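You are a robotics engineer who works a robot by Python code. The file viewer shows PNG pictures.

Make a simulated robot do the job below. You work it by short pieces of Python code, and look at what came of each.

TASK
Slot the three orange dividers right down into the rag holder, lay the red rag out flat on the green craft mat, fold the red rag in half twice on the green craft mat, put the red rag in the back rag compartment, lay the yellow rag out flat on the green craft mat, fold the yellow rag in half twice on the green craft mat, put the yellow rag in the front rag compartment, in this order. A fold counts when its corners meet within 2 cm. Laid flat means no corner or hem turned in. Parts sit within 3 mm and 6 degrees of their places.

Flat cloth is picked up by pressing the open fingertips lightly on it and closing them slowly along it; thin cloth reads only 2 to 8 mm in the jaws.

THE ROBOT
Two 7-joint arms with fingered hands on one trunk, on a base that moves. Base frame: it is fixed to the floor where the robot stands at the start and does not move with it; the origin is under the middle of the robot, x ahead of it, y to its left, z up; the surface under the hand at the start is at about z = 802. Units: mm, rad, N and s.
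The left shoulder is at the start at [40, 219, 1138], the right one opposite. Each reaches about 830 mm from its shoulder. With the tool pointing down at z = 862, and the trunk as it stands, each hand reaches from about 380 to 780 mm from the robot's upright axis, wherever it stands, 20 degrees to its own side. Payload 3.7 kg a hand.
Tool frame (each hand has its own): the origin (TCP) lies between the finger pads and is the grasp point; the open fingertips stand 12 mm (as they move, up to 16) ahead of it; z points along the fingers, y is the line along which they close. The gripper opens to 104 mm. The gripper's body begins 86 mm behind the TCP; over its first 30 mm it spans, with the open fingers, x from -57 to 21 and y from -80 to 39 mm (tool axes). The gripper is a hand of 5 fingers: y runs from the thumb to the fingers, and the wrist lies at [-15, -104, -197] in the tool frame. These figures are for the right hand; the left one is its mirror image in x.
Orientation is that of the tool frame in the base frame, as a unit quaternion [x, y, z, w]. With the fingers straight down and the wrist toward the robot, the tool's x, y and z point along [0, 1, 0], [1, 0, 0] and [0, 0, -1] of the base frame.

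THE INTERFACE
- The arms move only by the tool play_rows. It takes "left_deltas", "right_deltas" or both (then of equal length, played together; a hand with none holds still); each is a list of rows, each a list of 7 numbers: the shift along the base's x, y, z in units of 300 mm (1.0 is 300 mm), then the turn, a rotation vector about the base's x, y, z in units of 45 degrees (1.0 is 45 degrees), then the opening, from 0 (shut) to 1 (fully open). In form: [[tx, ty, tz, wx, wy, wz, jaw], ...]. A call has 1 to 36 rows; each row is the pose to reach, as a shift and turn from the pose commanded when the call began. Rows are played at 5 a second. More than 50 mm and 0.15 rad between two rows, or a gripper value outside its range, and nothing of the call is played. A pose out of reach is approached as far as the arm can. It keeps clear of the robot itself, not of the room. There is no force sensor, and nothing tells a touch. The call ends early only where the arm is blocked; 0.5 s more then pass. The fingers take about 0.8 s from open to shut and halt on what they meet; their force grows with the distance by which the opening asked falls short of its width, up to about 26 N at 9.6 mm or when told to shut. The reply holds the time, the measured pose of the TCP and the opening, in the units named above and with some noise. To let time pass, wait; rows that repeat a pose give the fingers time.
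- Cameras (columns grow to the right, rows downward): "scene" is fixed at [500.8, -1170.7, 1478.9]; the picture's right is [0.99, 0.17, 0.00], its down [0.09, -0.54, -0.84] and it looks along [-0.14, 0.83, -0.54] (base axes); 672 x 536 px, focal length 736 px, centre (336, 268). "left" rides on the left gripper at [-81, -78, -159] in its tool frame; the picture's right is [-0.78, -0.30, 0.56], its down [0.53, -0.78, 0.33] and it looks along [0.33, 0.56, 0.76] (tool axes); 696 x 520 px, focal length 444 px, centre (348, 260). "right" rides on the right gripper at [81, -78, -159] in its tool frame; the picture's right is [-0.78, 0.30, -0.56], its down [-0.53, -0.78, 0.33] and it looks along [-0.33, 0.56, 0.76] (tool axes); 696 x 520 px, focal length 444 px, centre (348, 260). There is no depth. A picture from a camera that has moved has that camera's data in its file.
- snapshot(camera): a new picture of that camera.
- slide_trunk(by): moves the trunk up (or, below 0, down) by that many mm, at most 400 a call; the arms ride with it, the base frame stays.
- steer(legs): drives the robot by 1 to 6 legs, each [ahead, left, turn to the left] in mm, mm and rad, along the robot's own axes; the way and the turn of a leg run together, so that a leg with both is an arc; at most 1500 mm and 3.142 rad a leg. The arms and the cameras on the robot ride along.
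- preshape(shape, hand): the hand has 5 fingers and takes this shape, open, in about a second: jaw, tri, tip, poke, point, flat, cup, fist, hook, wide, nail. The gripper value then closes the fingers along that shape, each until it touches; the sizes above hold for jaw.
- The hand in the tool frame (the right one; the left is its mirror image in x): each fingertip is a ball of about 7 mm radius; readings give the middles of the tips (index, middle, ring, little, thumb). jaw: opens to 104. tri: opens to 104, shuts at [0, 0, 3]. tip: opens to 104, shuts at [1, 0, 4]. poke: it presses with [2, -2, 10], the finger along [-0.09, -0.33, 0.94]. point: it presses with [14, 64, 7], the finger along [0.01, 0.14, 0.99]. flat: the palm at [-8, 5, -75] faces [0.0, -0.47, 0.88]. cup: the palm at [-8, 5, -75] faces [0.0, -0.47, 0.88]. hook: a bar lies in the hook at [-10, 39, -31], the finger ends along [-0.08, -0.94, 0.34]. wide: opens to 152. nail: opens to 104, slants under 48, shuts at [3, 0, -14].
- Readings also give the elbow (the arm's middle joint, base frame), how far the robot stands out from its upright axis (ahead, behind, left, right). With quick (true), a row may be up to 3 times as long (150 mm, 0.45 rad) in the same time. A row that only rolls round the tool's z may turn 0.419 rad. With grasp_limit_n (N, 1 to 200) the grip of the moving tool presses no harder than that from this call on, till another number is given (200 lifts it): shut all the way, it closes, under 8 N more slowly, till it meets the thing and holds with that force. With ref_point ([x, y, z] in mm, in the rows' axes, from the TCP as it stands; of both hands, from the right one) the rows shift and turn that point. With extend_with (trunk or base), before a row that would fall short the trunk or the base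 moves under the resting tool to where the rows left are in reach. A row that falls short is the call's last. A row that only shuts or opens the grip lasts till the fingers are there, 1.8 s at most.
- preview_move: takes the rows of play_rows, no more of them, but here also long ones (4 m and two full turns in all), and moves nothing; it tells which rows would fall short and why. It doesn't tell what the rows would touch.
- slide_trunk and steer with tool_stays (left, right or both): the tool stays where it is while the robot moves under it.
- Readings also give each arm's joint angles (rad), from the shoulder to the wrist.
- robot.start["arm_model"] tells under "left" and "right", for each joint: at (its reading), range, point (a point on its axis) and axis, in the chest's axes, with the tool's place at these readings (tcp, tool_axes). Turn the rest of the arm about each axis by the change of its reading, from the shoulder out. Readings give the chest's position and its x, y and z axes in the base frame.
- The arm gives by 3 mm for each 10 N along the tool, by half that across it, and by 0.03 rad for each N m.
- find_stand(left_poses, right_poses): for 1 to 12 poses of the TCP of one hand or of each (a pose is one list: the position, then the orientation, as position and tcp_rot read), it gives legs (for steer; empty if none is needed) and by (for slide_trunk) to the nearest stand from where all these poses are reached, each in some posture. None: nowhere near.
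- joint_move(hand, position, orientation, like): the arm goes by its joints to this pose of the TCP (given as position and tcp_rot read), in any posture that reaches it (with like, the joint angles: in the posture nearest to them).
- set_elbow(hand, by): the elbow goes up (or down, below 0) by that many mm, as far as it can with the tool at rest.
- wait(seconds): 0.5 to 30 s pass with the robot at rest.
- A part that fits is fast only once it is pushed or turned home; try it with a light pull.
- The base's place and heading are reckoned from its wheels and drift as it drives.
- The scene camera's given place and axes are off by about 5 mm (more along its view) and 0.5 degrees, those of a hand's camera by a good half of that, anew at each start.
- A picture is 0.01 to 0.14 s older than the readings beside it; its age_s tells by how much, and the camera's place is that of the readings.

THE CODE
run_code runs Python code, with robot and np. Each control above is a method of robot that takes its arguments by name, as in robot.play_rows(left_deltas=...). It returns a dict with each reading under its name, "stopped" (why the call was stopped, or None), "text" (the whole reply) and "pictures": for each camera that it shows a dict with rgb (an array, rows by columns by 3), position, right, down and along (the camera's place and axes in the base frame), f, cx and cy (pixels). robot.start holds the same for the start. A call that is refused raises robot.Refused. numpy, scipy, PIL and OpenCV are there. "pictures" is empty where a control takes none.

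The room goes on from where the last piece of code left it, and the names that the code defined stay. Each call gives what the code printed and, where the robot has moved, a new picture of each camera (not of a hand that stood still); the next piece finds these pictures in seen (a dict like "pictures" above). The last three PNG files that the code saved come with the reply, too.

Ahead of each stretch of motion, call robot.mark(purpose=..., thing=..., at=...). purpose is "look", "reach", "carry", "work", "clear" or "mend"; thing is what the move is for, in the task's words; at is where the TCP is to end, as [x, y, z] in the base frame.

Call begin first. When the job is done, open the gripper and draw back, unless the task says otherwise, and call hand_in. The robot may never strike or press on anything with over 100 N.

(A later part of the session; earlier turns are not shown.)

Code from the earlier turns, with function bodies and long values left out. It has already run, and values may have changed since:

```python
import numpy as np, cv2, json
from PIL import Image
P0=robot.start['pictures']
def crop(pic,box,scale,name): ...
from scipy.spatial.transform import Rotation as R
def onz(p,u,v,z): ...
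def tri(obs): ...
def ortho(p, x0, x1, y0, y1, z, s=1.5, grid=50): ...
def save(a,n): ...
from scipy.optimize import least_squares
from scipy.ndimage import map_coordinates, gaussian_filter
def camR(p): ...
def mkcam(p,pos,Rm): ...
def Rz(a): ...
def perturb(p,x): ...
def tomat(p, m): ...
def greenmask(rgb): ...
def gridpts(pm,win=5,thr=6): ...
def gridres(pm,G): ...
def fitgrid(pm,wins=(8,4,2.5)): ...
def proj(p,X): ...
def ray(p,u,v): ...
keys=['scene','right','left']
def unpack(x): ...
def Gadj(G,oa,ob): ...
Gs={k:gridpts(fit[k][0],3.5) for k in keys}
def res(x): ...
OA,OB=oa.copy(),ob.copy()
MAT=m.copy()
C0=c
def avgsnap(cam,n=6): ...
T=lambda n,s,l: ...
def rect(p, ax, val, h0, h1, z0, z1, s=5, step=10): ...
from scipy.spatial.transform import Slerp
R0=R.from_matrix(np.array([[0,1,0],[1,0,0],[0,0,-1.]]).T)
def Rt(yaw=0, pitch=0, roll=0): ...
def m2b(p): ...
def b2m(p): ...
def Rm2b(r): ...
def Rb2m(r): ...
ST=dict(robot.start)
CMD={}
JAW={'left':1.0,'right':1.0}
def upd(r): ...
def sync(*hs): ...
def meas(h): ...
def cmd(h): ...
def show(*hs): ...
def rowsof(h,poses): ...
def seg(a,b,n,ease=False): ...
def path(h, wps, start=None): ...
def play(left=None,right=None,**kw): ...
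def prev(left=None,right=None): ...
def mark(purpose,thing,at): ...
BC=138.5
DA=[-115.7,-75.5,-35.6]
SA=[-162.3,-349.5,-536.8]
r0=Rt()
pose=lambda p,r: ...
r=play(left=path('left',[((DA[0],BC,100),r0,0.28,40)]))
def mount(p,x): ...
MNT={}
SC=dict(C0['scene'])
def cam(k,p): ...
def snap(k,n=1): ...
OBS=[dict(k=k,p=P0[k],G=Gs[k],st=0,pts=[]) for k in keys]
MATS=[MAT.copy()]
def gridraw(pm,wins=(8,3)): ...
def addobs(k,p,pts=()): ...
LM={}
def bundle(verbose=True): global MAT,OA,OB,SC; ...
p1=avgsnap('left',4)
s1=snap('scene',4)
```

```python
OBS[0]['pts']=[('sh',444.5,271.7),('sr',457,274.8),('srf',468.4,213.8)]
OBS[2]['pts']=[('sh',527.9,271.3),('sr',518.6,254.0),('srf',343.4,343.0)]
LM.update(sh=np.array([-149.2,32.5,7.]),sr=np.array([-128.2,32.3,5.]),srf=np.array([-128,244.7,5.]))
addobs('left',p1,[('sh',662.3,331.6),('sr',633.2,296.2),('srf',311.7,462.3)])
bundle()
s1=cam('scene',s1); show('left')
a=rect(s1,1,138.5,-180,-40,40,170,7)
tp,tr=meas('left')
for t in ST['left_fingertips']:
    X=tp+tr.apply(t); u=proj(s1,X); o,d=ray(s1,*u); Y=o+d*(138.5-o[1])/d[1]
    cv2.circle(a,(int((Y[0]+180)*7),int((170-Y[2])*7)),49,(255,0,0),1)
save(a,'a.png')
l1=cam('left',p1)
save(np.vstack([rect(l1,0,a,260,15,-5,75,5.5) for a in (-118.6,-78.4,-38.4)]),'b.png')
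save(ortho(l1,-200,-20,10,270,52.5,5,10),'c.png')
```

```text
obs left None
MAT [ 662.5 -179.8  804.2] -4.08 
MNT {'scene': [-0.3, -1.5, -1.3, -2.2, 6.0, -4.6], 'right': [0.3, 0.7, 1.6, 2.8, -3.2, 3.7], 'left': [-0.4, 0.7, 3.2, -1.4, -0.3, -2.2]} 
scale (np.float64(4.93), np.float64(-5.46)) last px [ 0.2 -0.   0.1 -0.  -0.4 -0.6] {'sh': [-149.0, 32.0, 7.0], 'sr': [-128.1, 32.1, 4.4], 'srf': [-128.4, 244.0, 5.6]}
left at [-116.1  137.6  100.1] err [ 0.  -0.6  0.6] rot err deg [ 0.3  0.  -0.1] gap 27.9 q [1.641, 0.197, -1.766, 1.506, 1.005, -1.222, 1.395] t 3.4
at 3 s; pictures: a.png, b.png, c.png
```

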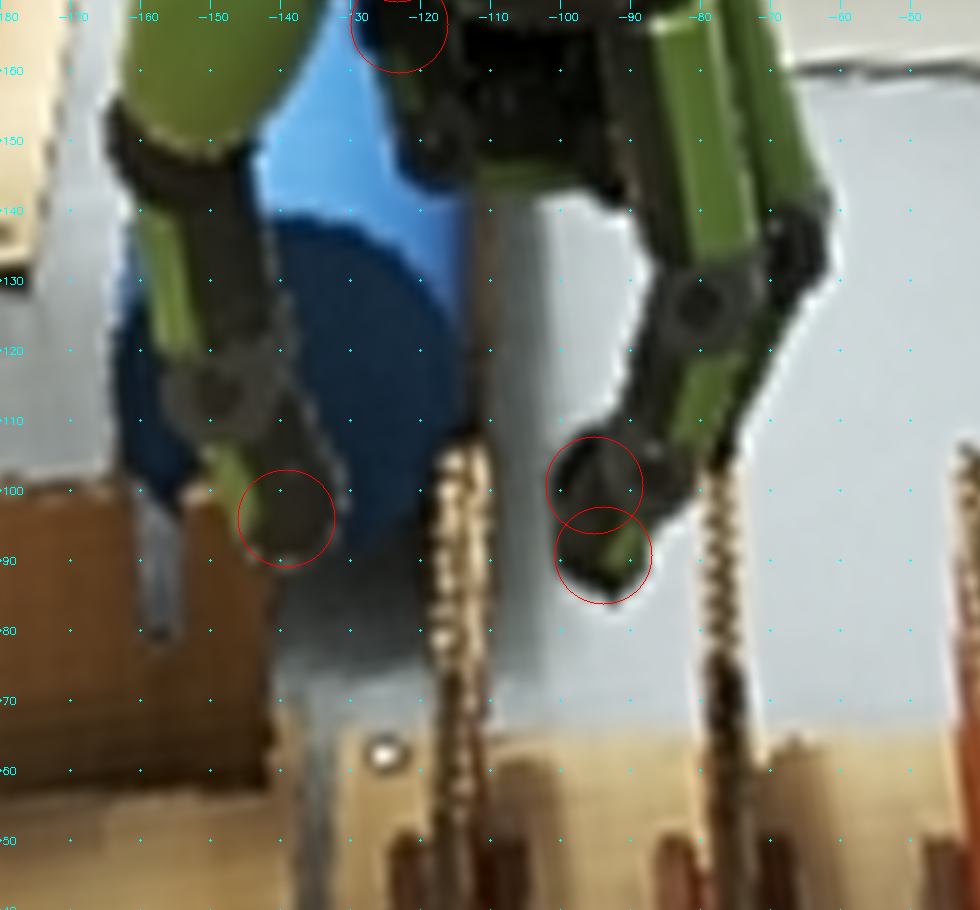

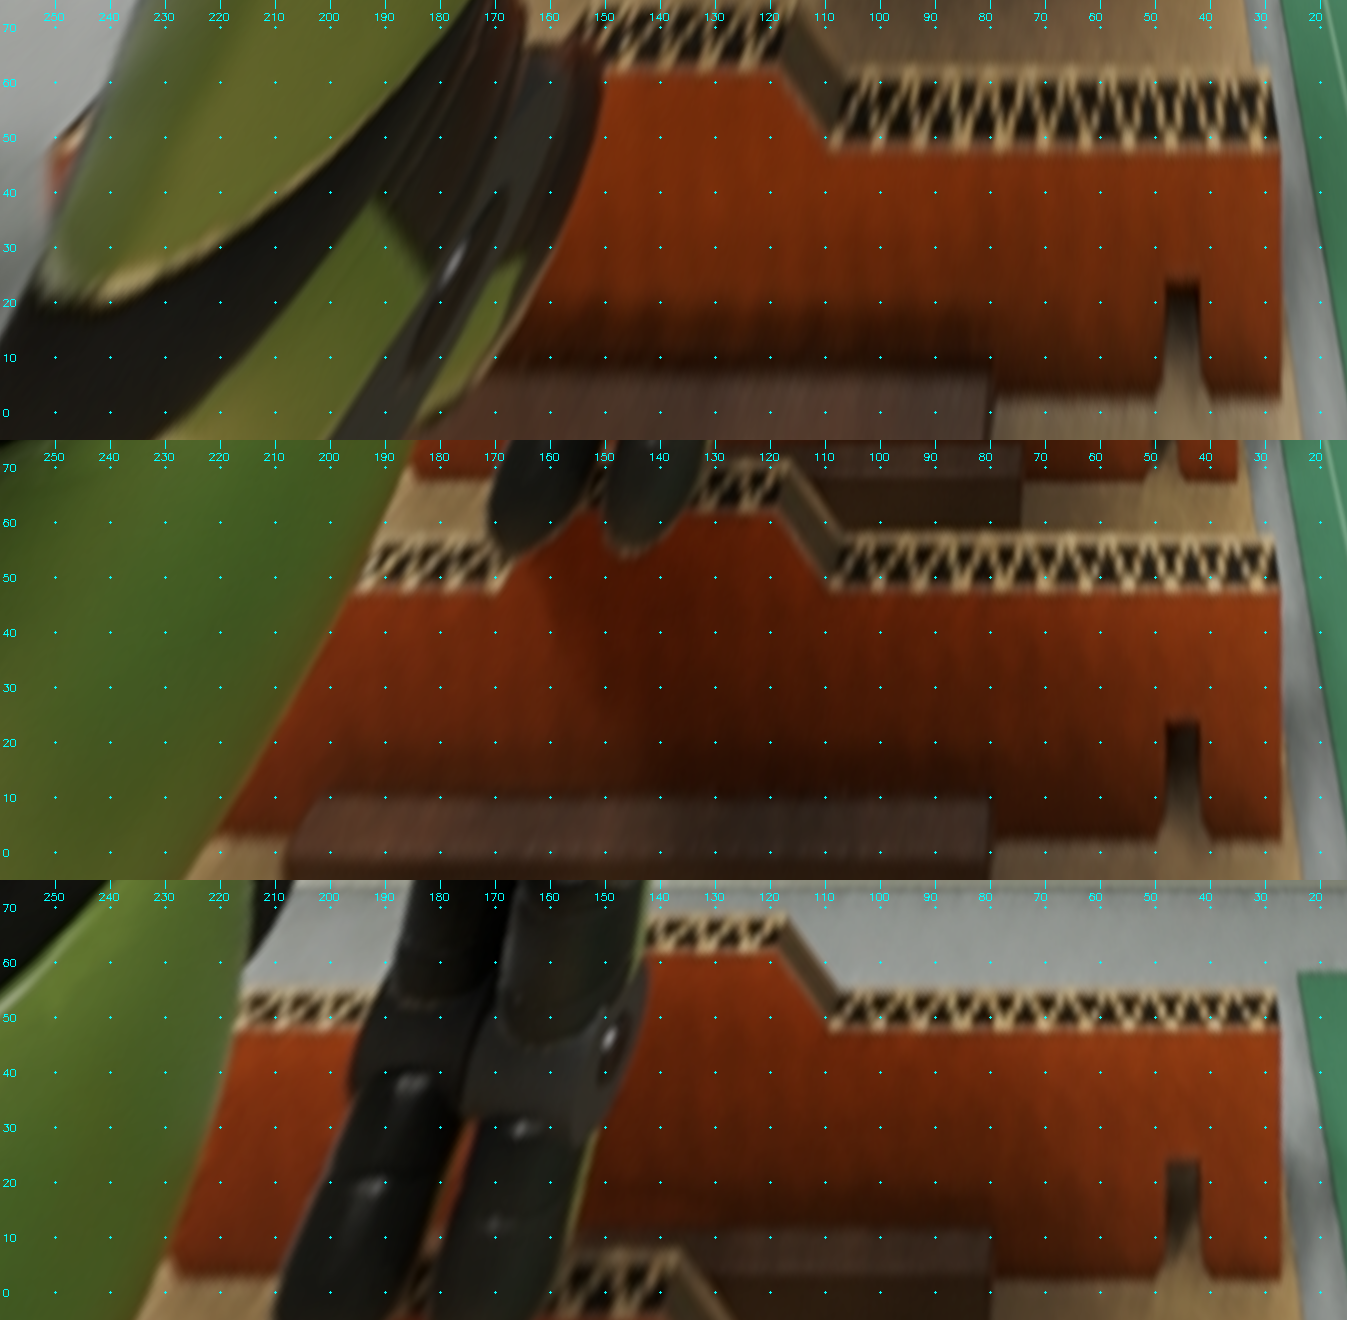

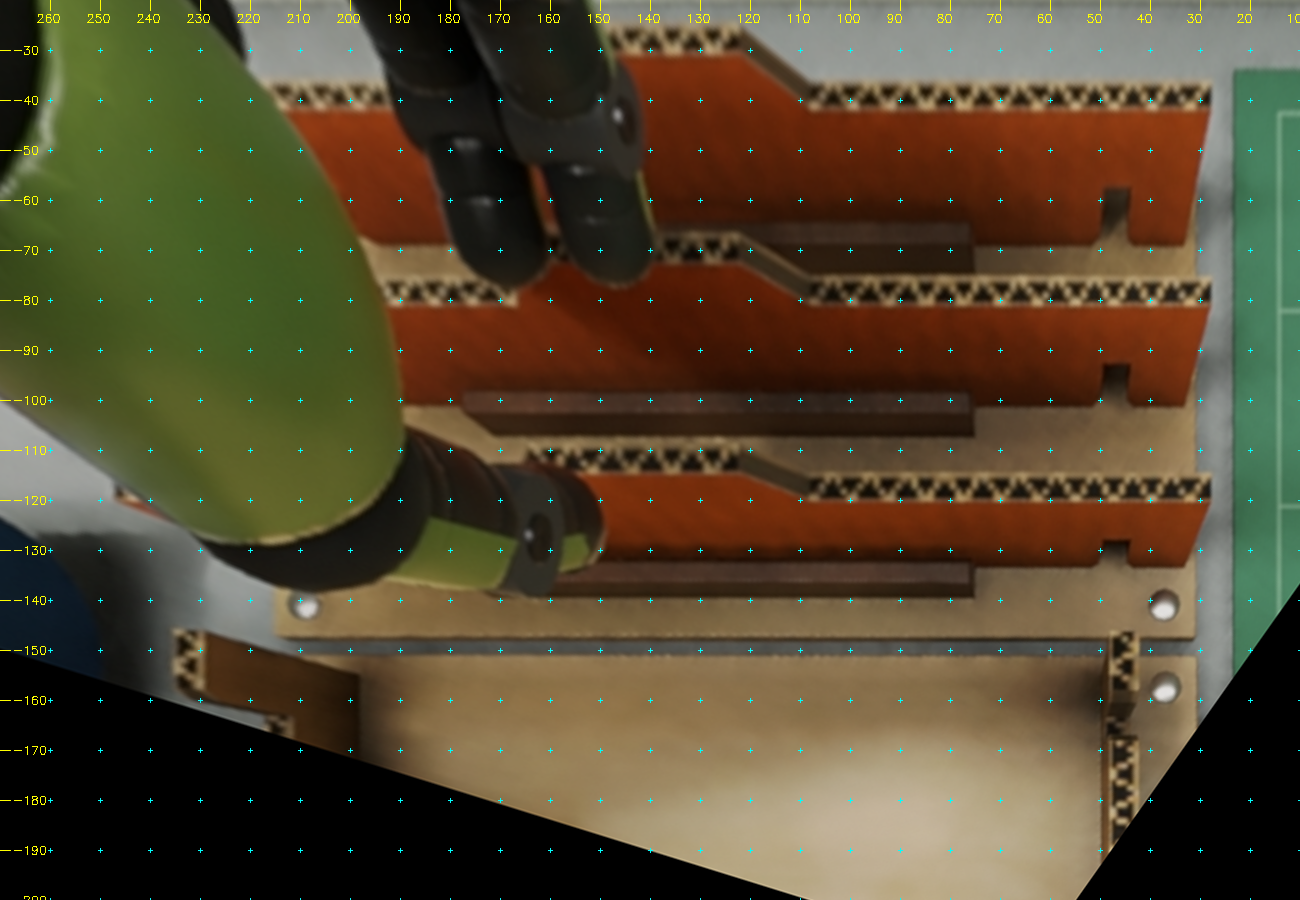

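```python
mark('reach','first orange divider',(DA[0],BC,56))
play(left=path('left',[((DA[0]-0.3,BC,75),r0,0.2,25),((DA[0]-0.3,BC,55.5),r0,0.2,10)]))
show('left')
play(left=path('left',[(None,None,0.0)]))
show('left'); print(ST['left_fingertips'])
```

```text
left at [-117.5  137.    57.2] err [-1.5 -1.5  1.7] rot err deg [ 0.2  0.1 -0.1] gap 22.7 q [1.574, 0.187, -1.819, 1.489, 0.932, -1.168, 1.442] t 4.4
left at [-117.5  137.2   57.5] err [-1.5 -1.3  2. ] rot err deg [ 0.3  0.  -0.1] gap 5.7 q [1.576, 0.188, -1.819, 1.491, 0.932, -1.168, 1.442] t 5.7
[[-8.4, 5.8, 4.4], [9.4, 7.5, 3.3], [25.6, -7.6, -55.3], [35.0, -8.2, -61.8], [0.3, -13.4, 3.0]]
at 6 s; pictures: scene, left
```

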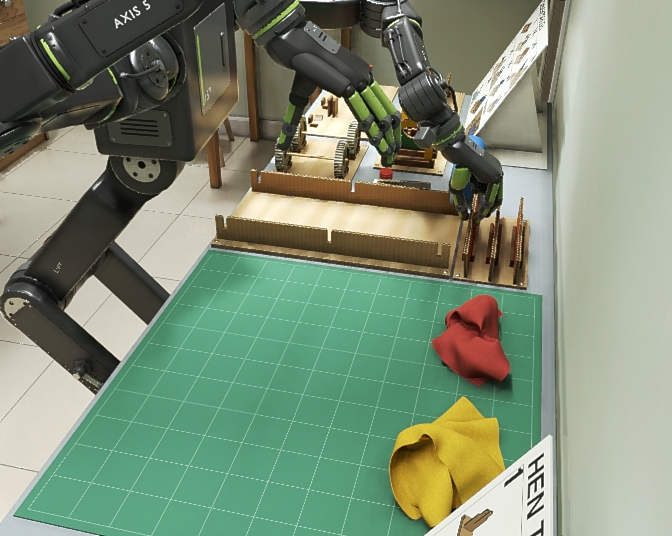

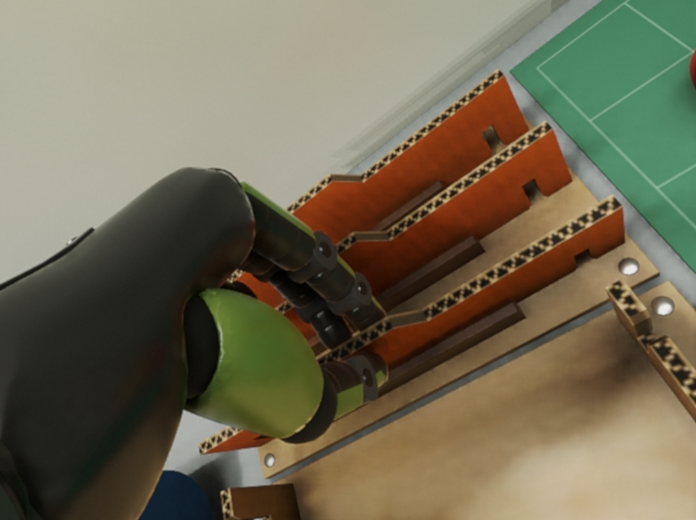

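```python
p2=avgsnap('left',3); l2=cam('left',p2); s2=snap('scene',3)
def divmodel():
    # origin: bottom centre; x thickness, y length, z up
    prof=[(-110.8,0),(-98.2,0),(-96.6,4),(-96.6,21.5),(-90.3,21.5),(-90.3,4),(-88.7,0),(88.7,0),(90.3,4),(90.3,21.5),(96.6,21.5),(96.6,4),(98.2,0),(110.8,0),(110.8,44.5),(30,44.5),(20,59),(-20,59),(-30,44.5),(-110.8,44.5)]
    return np.array([[[s*2.85,y,z] for y,z in prof] for s in (-1,1)])
DM=divmodel()
def overlay(c,box,sc,polys,name=None):
    x0,y0,x1,y1=box
    a=np.array(Image.fromarray(c['rgb']).crop(box).resize((int((x1-x0)*sc),int((y1-y0)*sc)),Image.BICUBIC))
    for P,col in polys:
        u=(proj(c,P)-[x0-.5,y0-.5])*sc
        cv2.polylines(a,[np.round(u*16).astype(np.int32)],True,col,1,cv2.LINE_AA,4)
    if name: save(a,name)
    return a
def dpolys(p,r=R.identity(),col=(0,255,255)): return [(r.apply(f)+p,col) for f in DM]
overlay(l2,(180,150,696,520),2.7,dpolys([-115.7,138.3,4.5])+dpolys([-75.5,138.3,4.5]),'a.png')
overlay(s2,(430,170,540,290),8,dpolys([-115.7,138.3,4.5])+dpolys([-75.5,138.3,4.5]),'b.png')
```

```text
at 6 s; pictures: a.png, b.png
```

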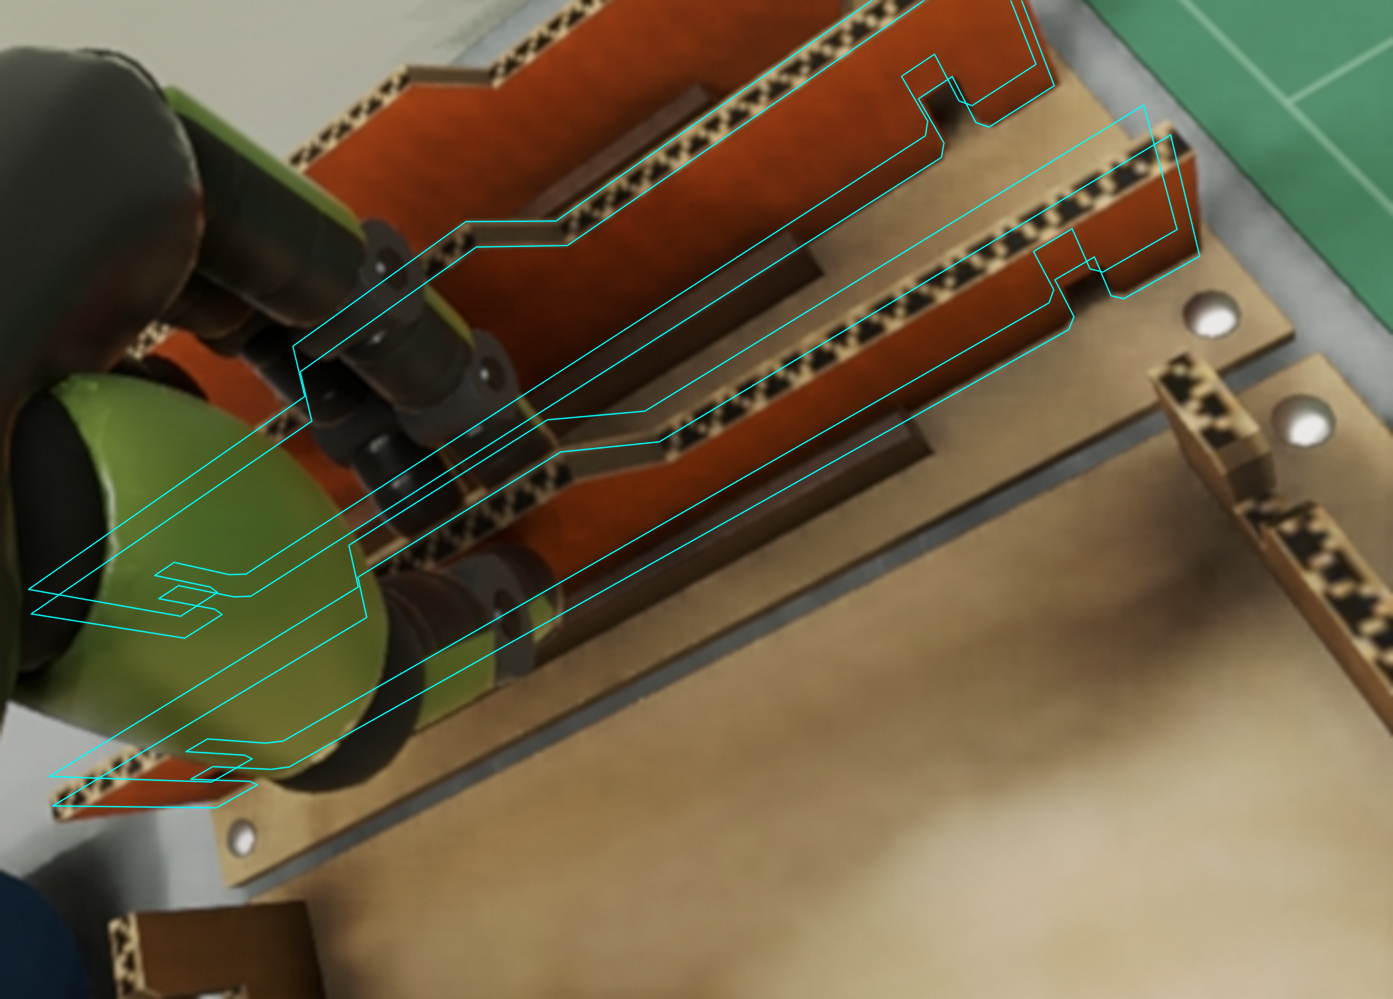

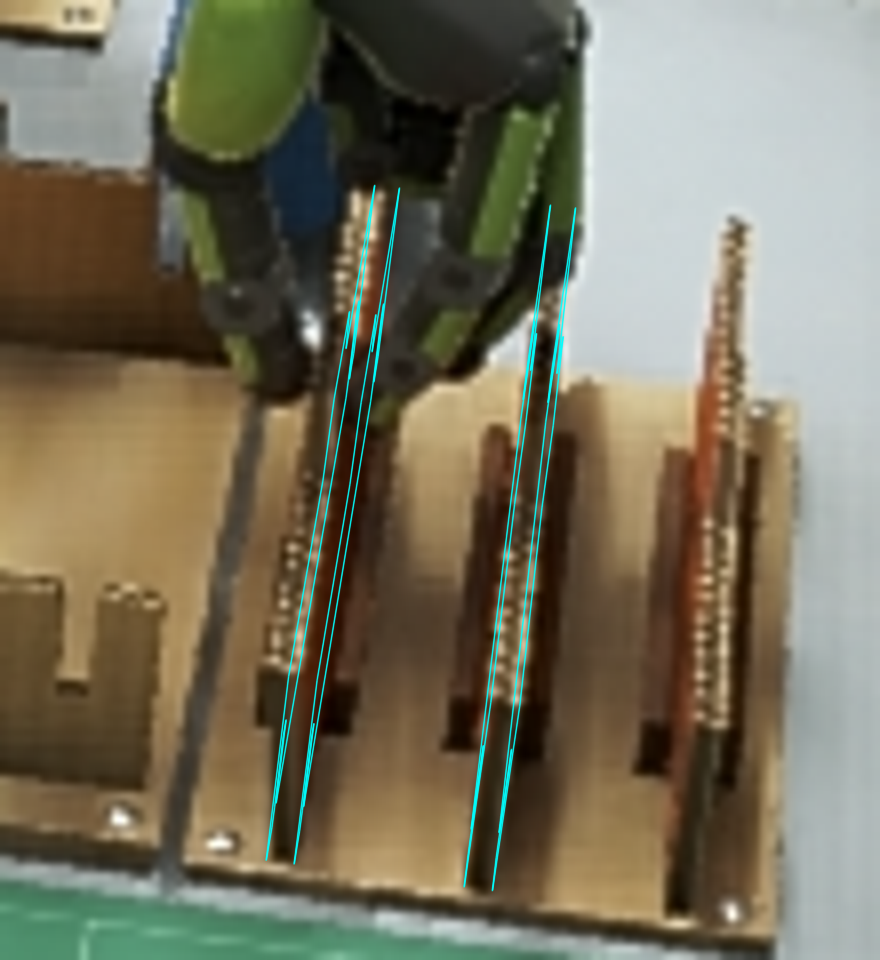

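```python
mark('carry','first orange divider',(SA[0],BC,117))
play(left=path('left',[((DA[0]+1,BC+1,78),r0,0,12),((DA[0],BC+1,112),r0,0,20),((DA[0]-18,BC+1,120),r0,0,20),((SA[0]+2,BC+1,117),r0,0,15)]))
show('left'); print(ST['left_fingertips'])
p3=avgsnap('left',3); l3=cam('left',p3); s3=snap('scene',3)
tp,tr=meas('left'); g=tp+[-2,1,-53]
overlay(l3,(180,150,696,520),2.7,dpolys(g),'a.png')
overlay(s3,(410,140,520,280),8,dpolys(g),'b.png')
```

```text
left at [-160.6  141.2  119.4] err [-0.3  1.7  2.4] rot err deg [ 0.3  0.  -0.1] gap 2.5 q [1.693, 0.255, -1.754, 1.714, 1.009, -1.314, 1.508] t 7.6
[[-6.2, 6.4, 2.7], [10.5, 4.4, 2.7], [25.1, -4.0, -65.1], [36.7, -5.3, -70.2], [-0.7, -8.7, 2.1]]
at 8 s; pictures: scene, left, a.png, b.png
```

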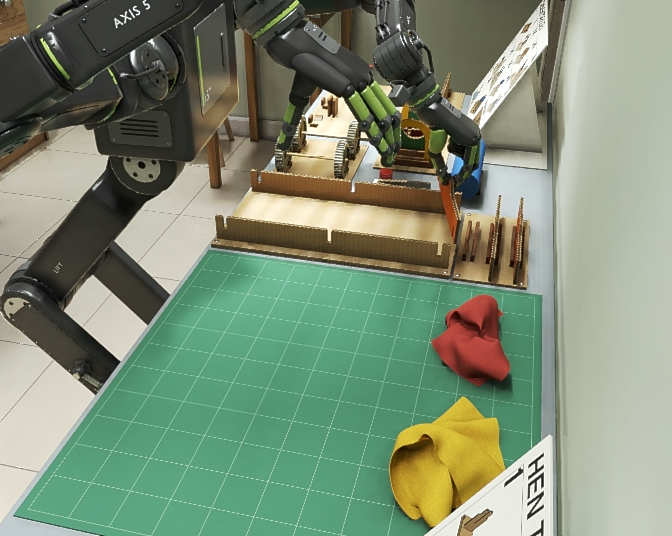

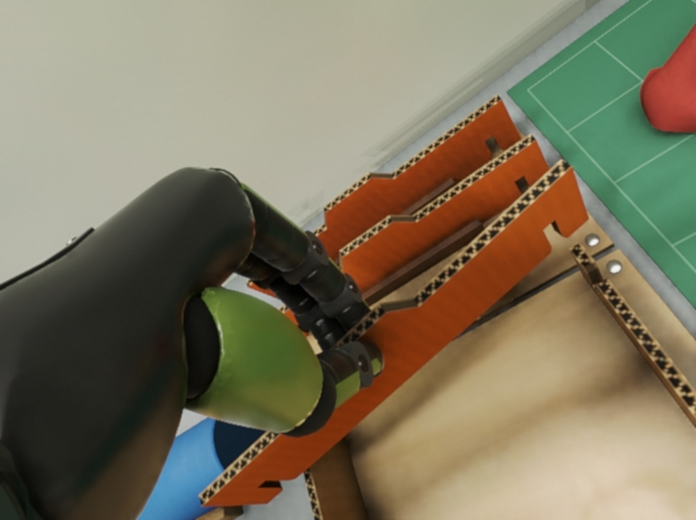

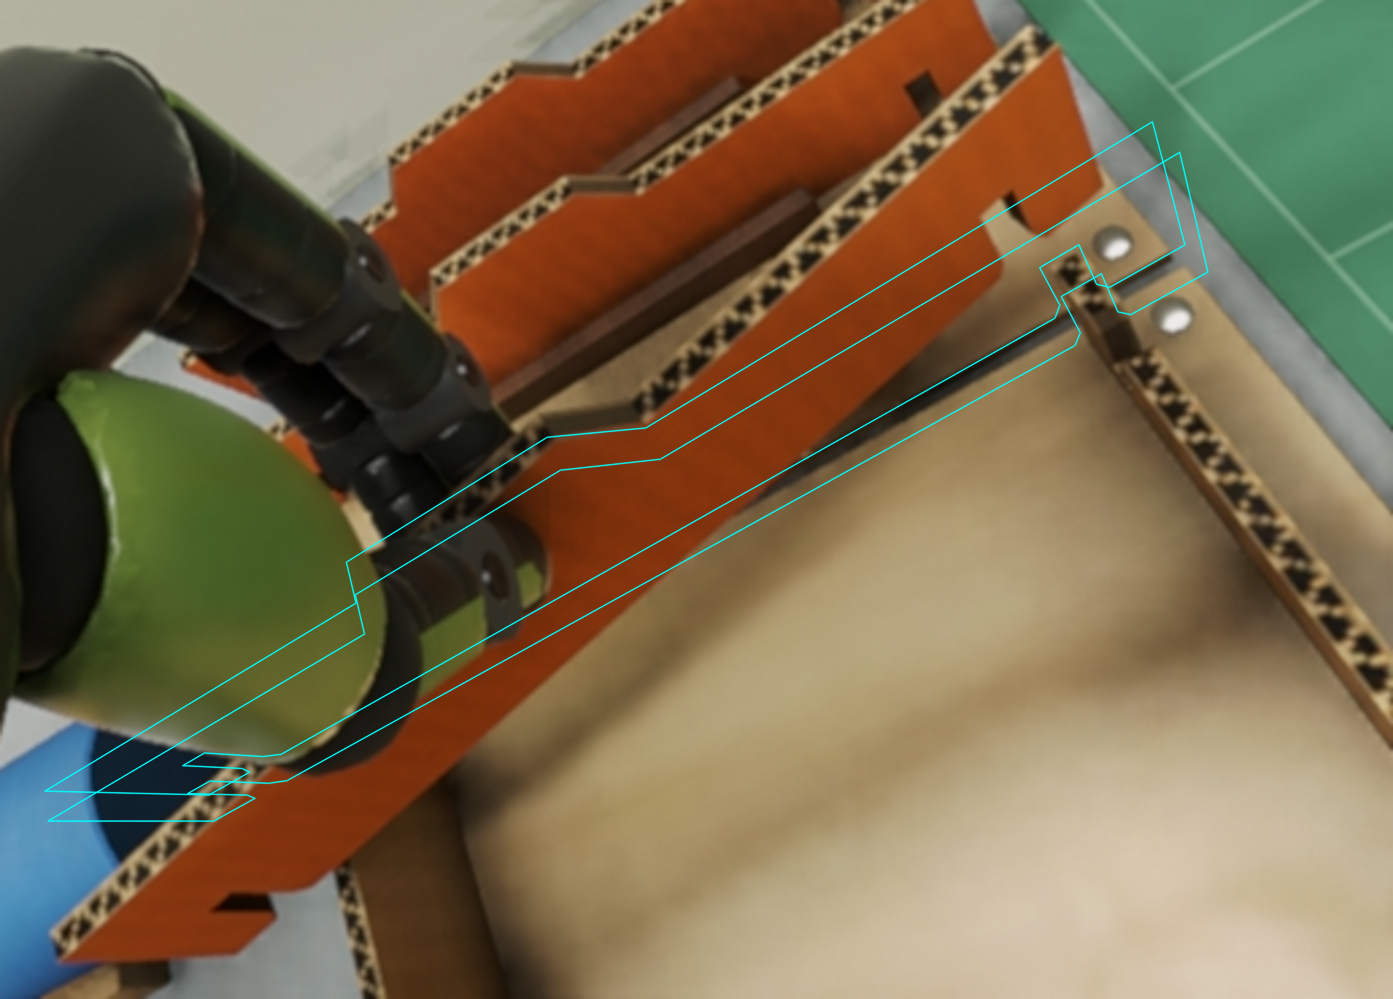

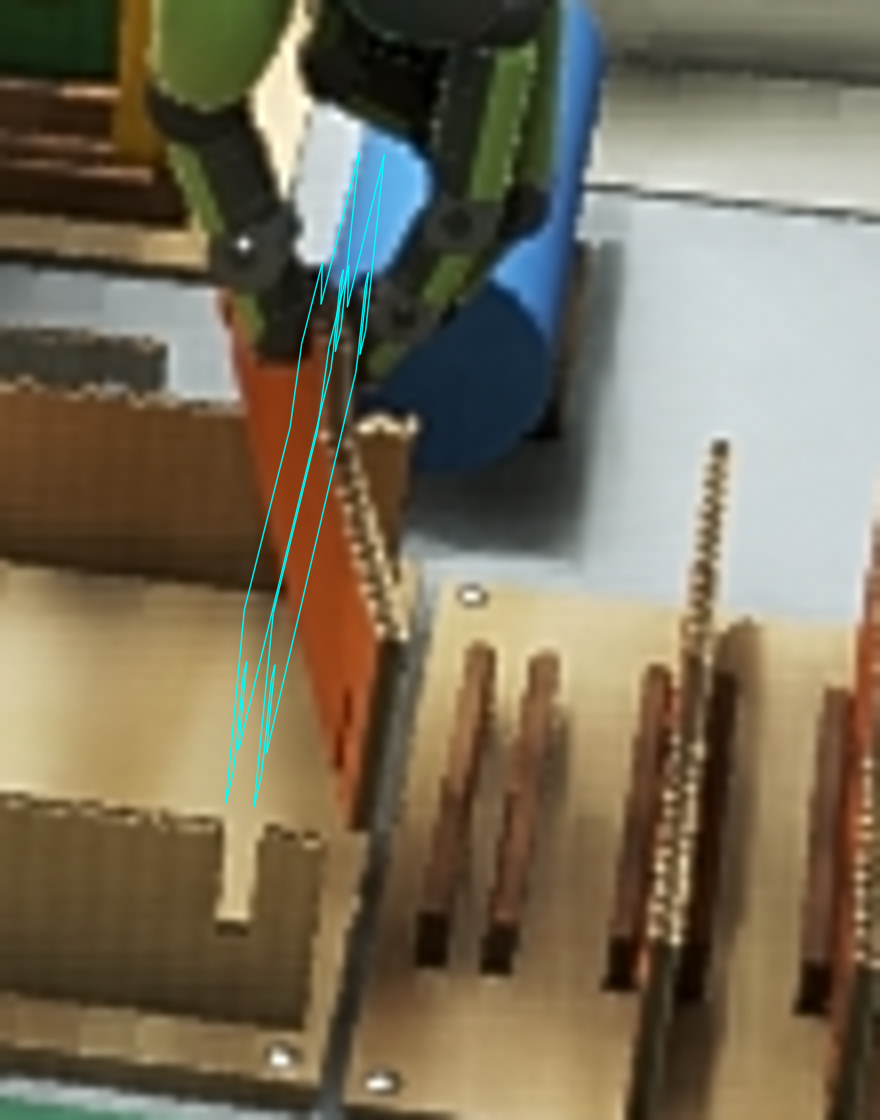

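```python
def pfromx(x): return np.array(x[:3]),R.from_rotvec(np.radians(x[3:6]))
def fitpts(c,pts,x0):
    X=np.array([[-2.85,y,z] for (y,z),_ in pts]);U=np.array([u for _,u in pts])
    def f(x):
        p,r=pfromx(x); return (proj(c,r.apply(X)+p)-U).ravel()
    r=least_squares(f,x0,loss='soft_l1'); print('pts rms',np.sqrt(np.mean(r.fun**2))); return r.x
cv=lambda u,v:(180+u/2.7-.5,150+v/2.7-.5)
pts=[((-110.8,44.5),cv(1058,47)),((-110.8,0),cv(1102,186)),((110.8,44.5),cv(58,962)),((110.8,0),cv(237,952)),((-30,44.5),cv(645,425)),((-20,59),cv(550,440)),((-96.6,21.5),cv(1013,190)),((-90.3,21.5),cv(983,217)),((96.6,21.5),cv(211,910)),((90.3,21.5),cv(230,895))]
x=fitpts(l3,pts,np.r_[g,0,0,0]); print(x)
def orange(rgb):
    f=rgb.astype(float)+4; return np.clip((np.log(f[...,0]/f[...,1])-0.2)/0.6,0,1.3)
def edgefit(cs,x,wins=(4,2.5,2),prior=None):
    F=DM[0]; X=[];D=[]
    for i in range(len(F)):
        a,b=F[i],F[(i+1)%len(F)];L=np.linalg.norm(b-a);n=max(1,int(L/4))
        if L<6: continue
        for t in (np.arange(n)+.5)/n: X.append(a+(b-a)*t);D.append((b-a)/L)
    X=np.array(X);D=np.array(D);N=np.cross(D,[1,0,0]) # outward in face
    for w in wins:
        M=[]
        for c in cs:
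            p,r=pfromx(x);O=gaussian_filter(orange(c['rgb']),0.5)
            u=proj(c,r.apply(X)+p);t=proj(c,r.apply(X+D)+p)-u;t/=np.linalg.norm(t,axis=1)[:,None];n=np.c_[-t[:,1],t[:,0]]
            n*=np.sign(((proj(c,r.apply(X+N)+p)-u)*n).sum(1))[:,None]
            ts=np.arange(-w-1,w+1.01,.25);P=u[:,None]+ts[None,:,None]*n[:,None]
            pr=map_coordinates(O,[P[...,1],P[...,0]],order=1,cval=np.nan);gr=pr[:,:-8]-pr[:,8:];gr=np.nan_to_num(gr,nan=-1);k=gr.argmax(1)
            ok=(gr.max(1)>0.3)&(k>0)&(k<gr.shape[1]-1)&(pr[:,0]>0.7)
            M.append((c,X[ok],(u+n*ts[k+4][:,None])[ok],n[ok]))
        def f(y):
            p,r=pfromx(y);e=[((proj(c,r.apply(Xk)+p)-U)*n).sum(1)/0.4 for c,Xk,U,n in M]
            return np.concatenate(e+[(y-x)*0.1]+([prior(y)] if prior else []))
        r=least_squares(f,x,loss='soft_l1');x=r.x
    sd=np.sqrt(np.diag(np.linalg.inv(r.jac.T@r.jac)))
    print('edge n',[len(m[1]) for m in M],'med',round(np.median(abs(r.fun))*.4,2),'x',x,'sd',sd.round(2).tolist()); return x
x=edgefit([l3],x)
p,r=pfromx(x)
overlay(l3,(180,150,696,520),2.7,dpolys(p,r),'a.png')
overlay(s3,(410,140,520,280),8,dpolys(p,r),'b.png')
print(r.inv().apply(tp+tr.apply(ST['left_fingertips'])-p))
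```

```text
pts rms 0.6587680564355207
[-165.1  143.1   66.6    1.4    2.4   13.2]
edge n [115] med 0.25 x [-165.2  143.2   66.4    1.7    2.2   13.4] sd [0.1, 0.06, 0.21, 0.13, 0.08, 0.07]
[[  7.   -8.8  50.9]
 [  9.    7.9  50.4]
 [  1.8  26.  117.5]
 [  3.1  37.8 122.4]
 [ -6.4   0.1  50.7]]
at 8 s; pictures: a.png, b.png
```

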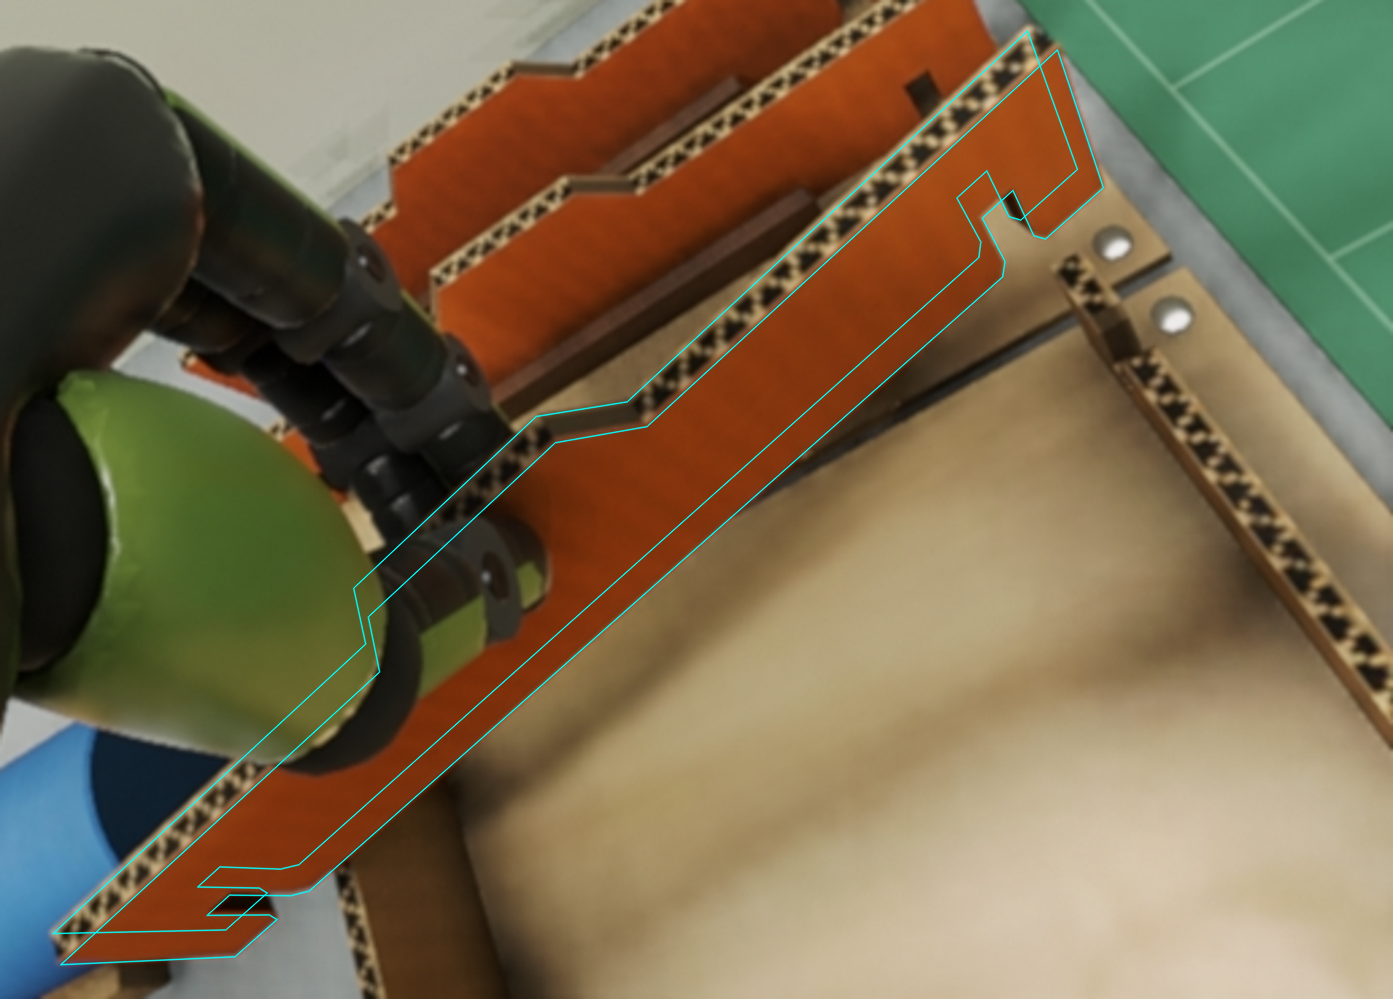

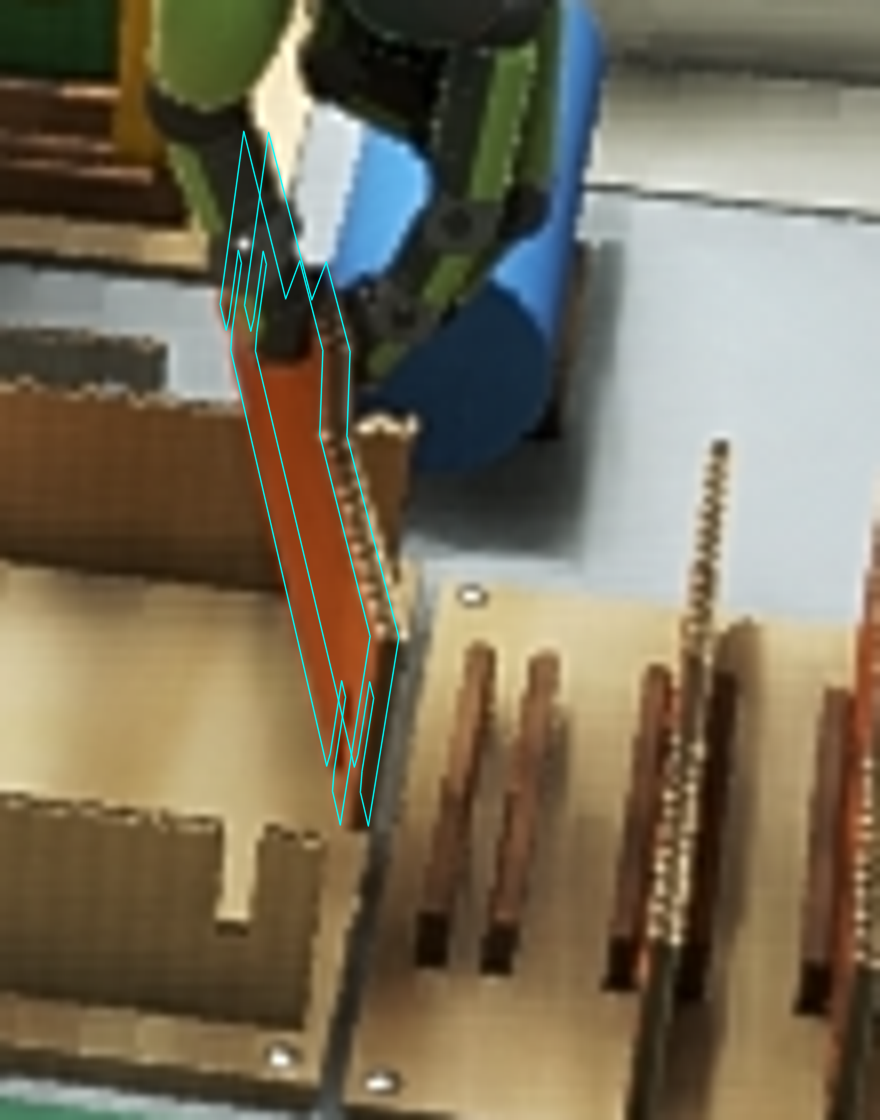

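```python
def gridpts(pm,win=5,thr=6):
    rgb=pm['rgb']; g=gaussian_filter(rgb.astype(float)@[0.5,0.3,0.2],0.7)
    gm=cv2.erode(cv2.morphologyEx(greenmask(rgb).astype(np.uint8),cv2.MORPH_CLOSE,np.ones((7,7),np.uint8)),np.ones((9,9),np.uint8))>0
    out=[]; H,W=g.shape; ts=np.arange(-win-3,win+3.01,0.25)
    for ax in (0,1):
        for i in range(12):
            for j in range(11):
                for fr in (0.2,0.4,0.6,0.8):
                    X=np.zeros(3);X[ax]=-50*i;X[1-ax]=-50*(j+fr); D=np.zeros(3);D[1-ax]=1
                    if (X-pm['position'])@pm['along']<50: continue
                    Y=X.copy();Y[ax]+=(OA,OB)[ax][i]
                    u=proj(pm,Y)
                    if not(10<u[0]<W-10 and 10<u[1]<H-10) or not gm[int(u[1]),int(u[0])]: continue
                    t=proj(pm,Y+D)-u;t/=np.linalg.norm(t);n=np.array([-t[1],t[0]])
                    pts=u+ts[:,None,None]*n+np.arange(-2,3)[None,:,None]*t
                    pr=map_coordinates(g,[pts[...,1],pts[...,0]],order=1,mode='nearest').mean(1)
                    rid=pr[12:-12]-(pr[:-24]+pr[24:])/2; k=rid.argmax()
                    if rid[k]<thr*0.5 or k in(0,len(rid)-1): continue
                    dk=0.5*(rid[k-1]-rid[k+1])/(rid[k-1]-2*rid[k]+rid[k+1])
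                    out.append((X,D,u+n*(ts[k+12]+dk*.25)))
    return [np.array(a) for a in zip(*out)] if out else None
def movediv(x,pt,rt=R.identity()):
    p,r=pfromx(x); pc,rc=cmd('left'); d=rt*r.inv()
    return np.array(pt)+d.apply(pc-p),d*rc
def inhand(x):
    p,r=pfromx(x);tp,tr=meas('left');return tr.inv().apply(p-tp),tr.inv()*r
def predict(ih):
    tp,tr=meas('left');return np.r_[tp+tr.apply(ih[0]),np.degrees((tr*ih[1]).as_rotvec())]
IH=inhand(x)
pt,rt=movediv(x,(SA[0],BC,57))
mark('carry','first orange divider',pt)
pc,_=cmd('left')
play(left=path('left',[((pt[0],pt[1],pt[2]+6),rt,0,10,3),(pt,rt,0,6)]))
show('left'); print(ST['left_fingertips'])
p4=avgsnap('left',3); l4=cam('left',p4); s4=snap('scene',3)
print('pred',predict(IH)); x=edgefit([l4],predict(IH),(6,3,2)); p,r=pfromx(x)
def wallpolys():
    out=[]
    prof=[(-553.6,8),(-553.6,52.5)]
    for s in SA[::-1]: prof+=[(s-5,52.5),(s-3.3,48.5),(s-3.3,29.5),(s+3.3,29.5),(s+3.3,48.5),(s+5,52.5)]
    prof+=[(-145.5,52.5),(-145.5,8)]
    for b in (BC-93.4-2.85,BC-93.4+2.85,BC+93.4-2.85,BC+93.4+2.85): out.append((np.array([[a,b,z] for a,z in prof if a>WLIM]),(255,255,0)))
    return out
WLIM=-200
overlay(l4,(180,150,696,520),2.7,dpolys(p,r)+wallpolys(),'a.png')
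overlay(s4,(410,140,520,280),8,dpolys(p,r)+wallpolys(),'b.png')
```

```text
left at [-160.9  135.5  109.1] err [-0.7  0.   1.3] rot err deg [ 0.3  0.1 -0.2] gap 2.5 q [1.655, 0.332, -1.758, 1.763, 0.949, -1.131, 1.328] t 8.7
[[-8.7, 3.4, 3.1], [10.3, 6.5, 3.5], [25.1, -3.8, -65.9], [36.7, -5.3, -70.2], [0.9, -9.4, 1.3]]
pred [-163.3  136.6   55.9   -0.     0.2   -0.1]
edge n [39] med 0.13 x [-167.8  123.7   56.1    4.2    2.   -13.2] sd [1.41, 1.17, 2.95, 1.1, 0.34, 0.43]
at 9 s; pictures: scene, left, a.png, b.png
```

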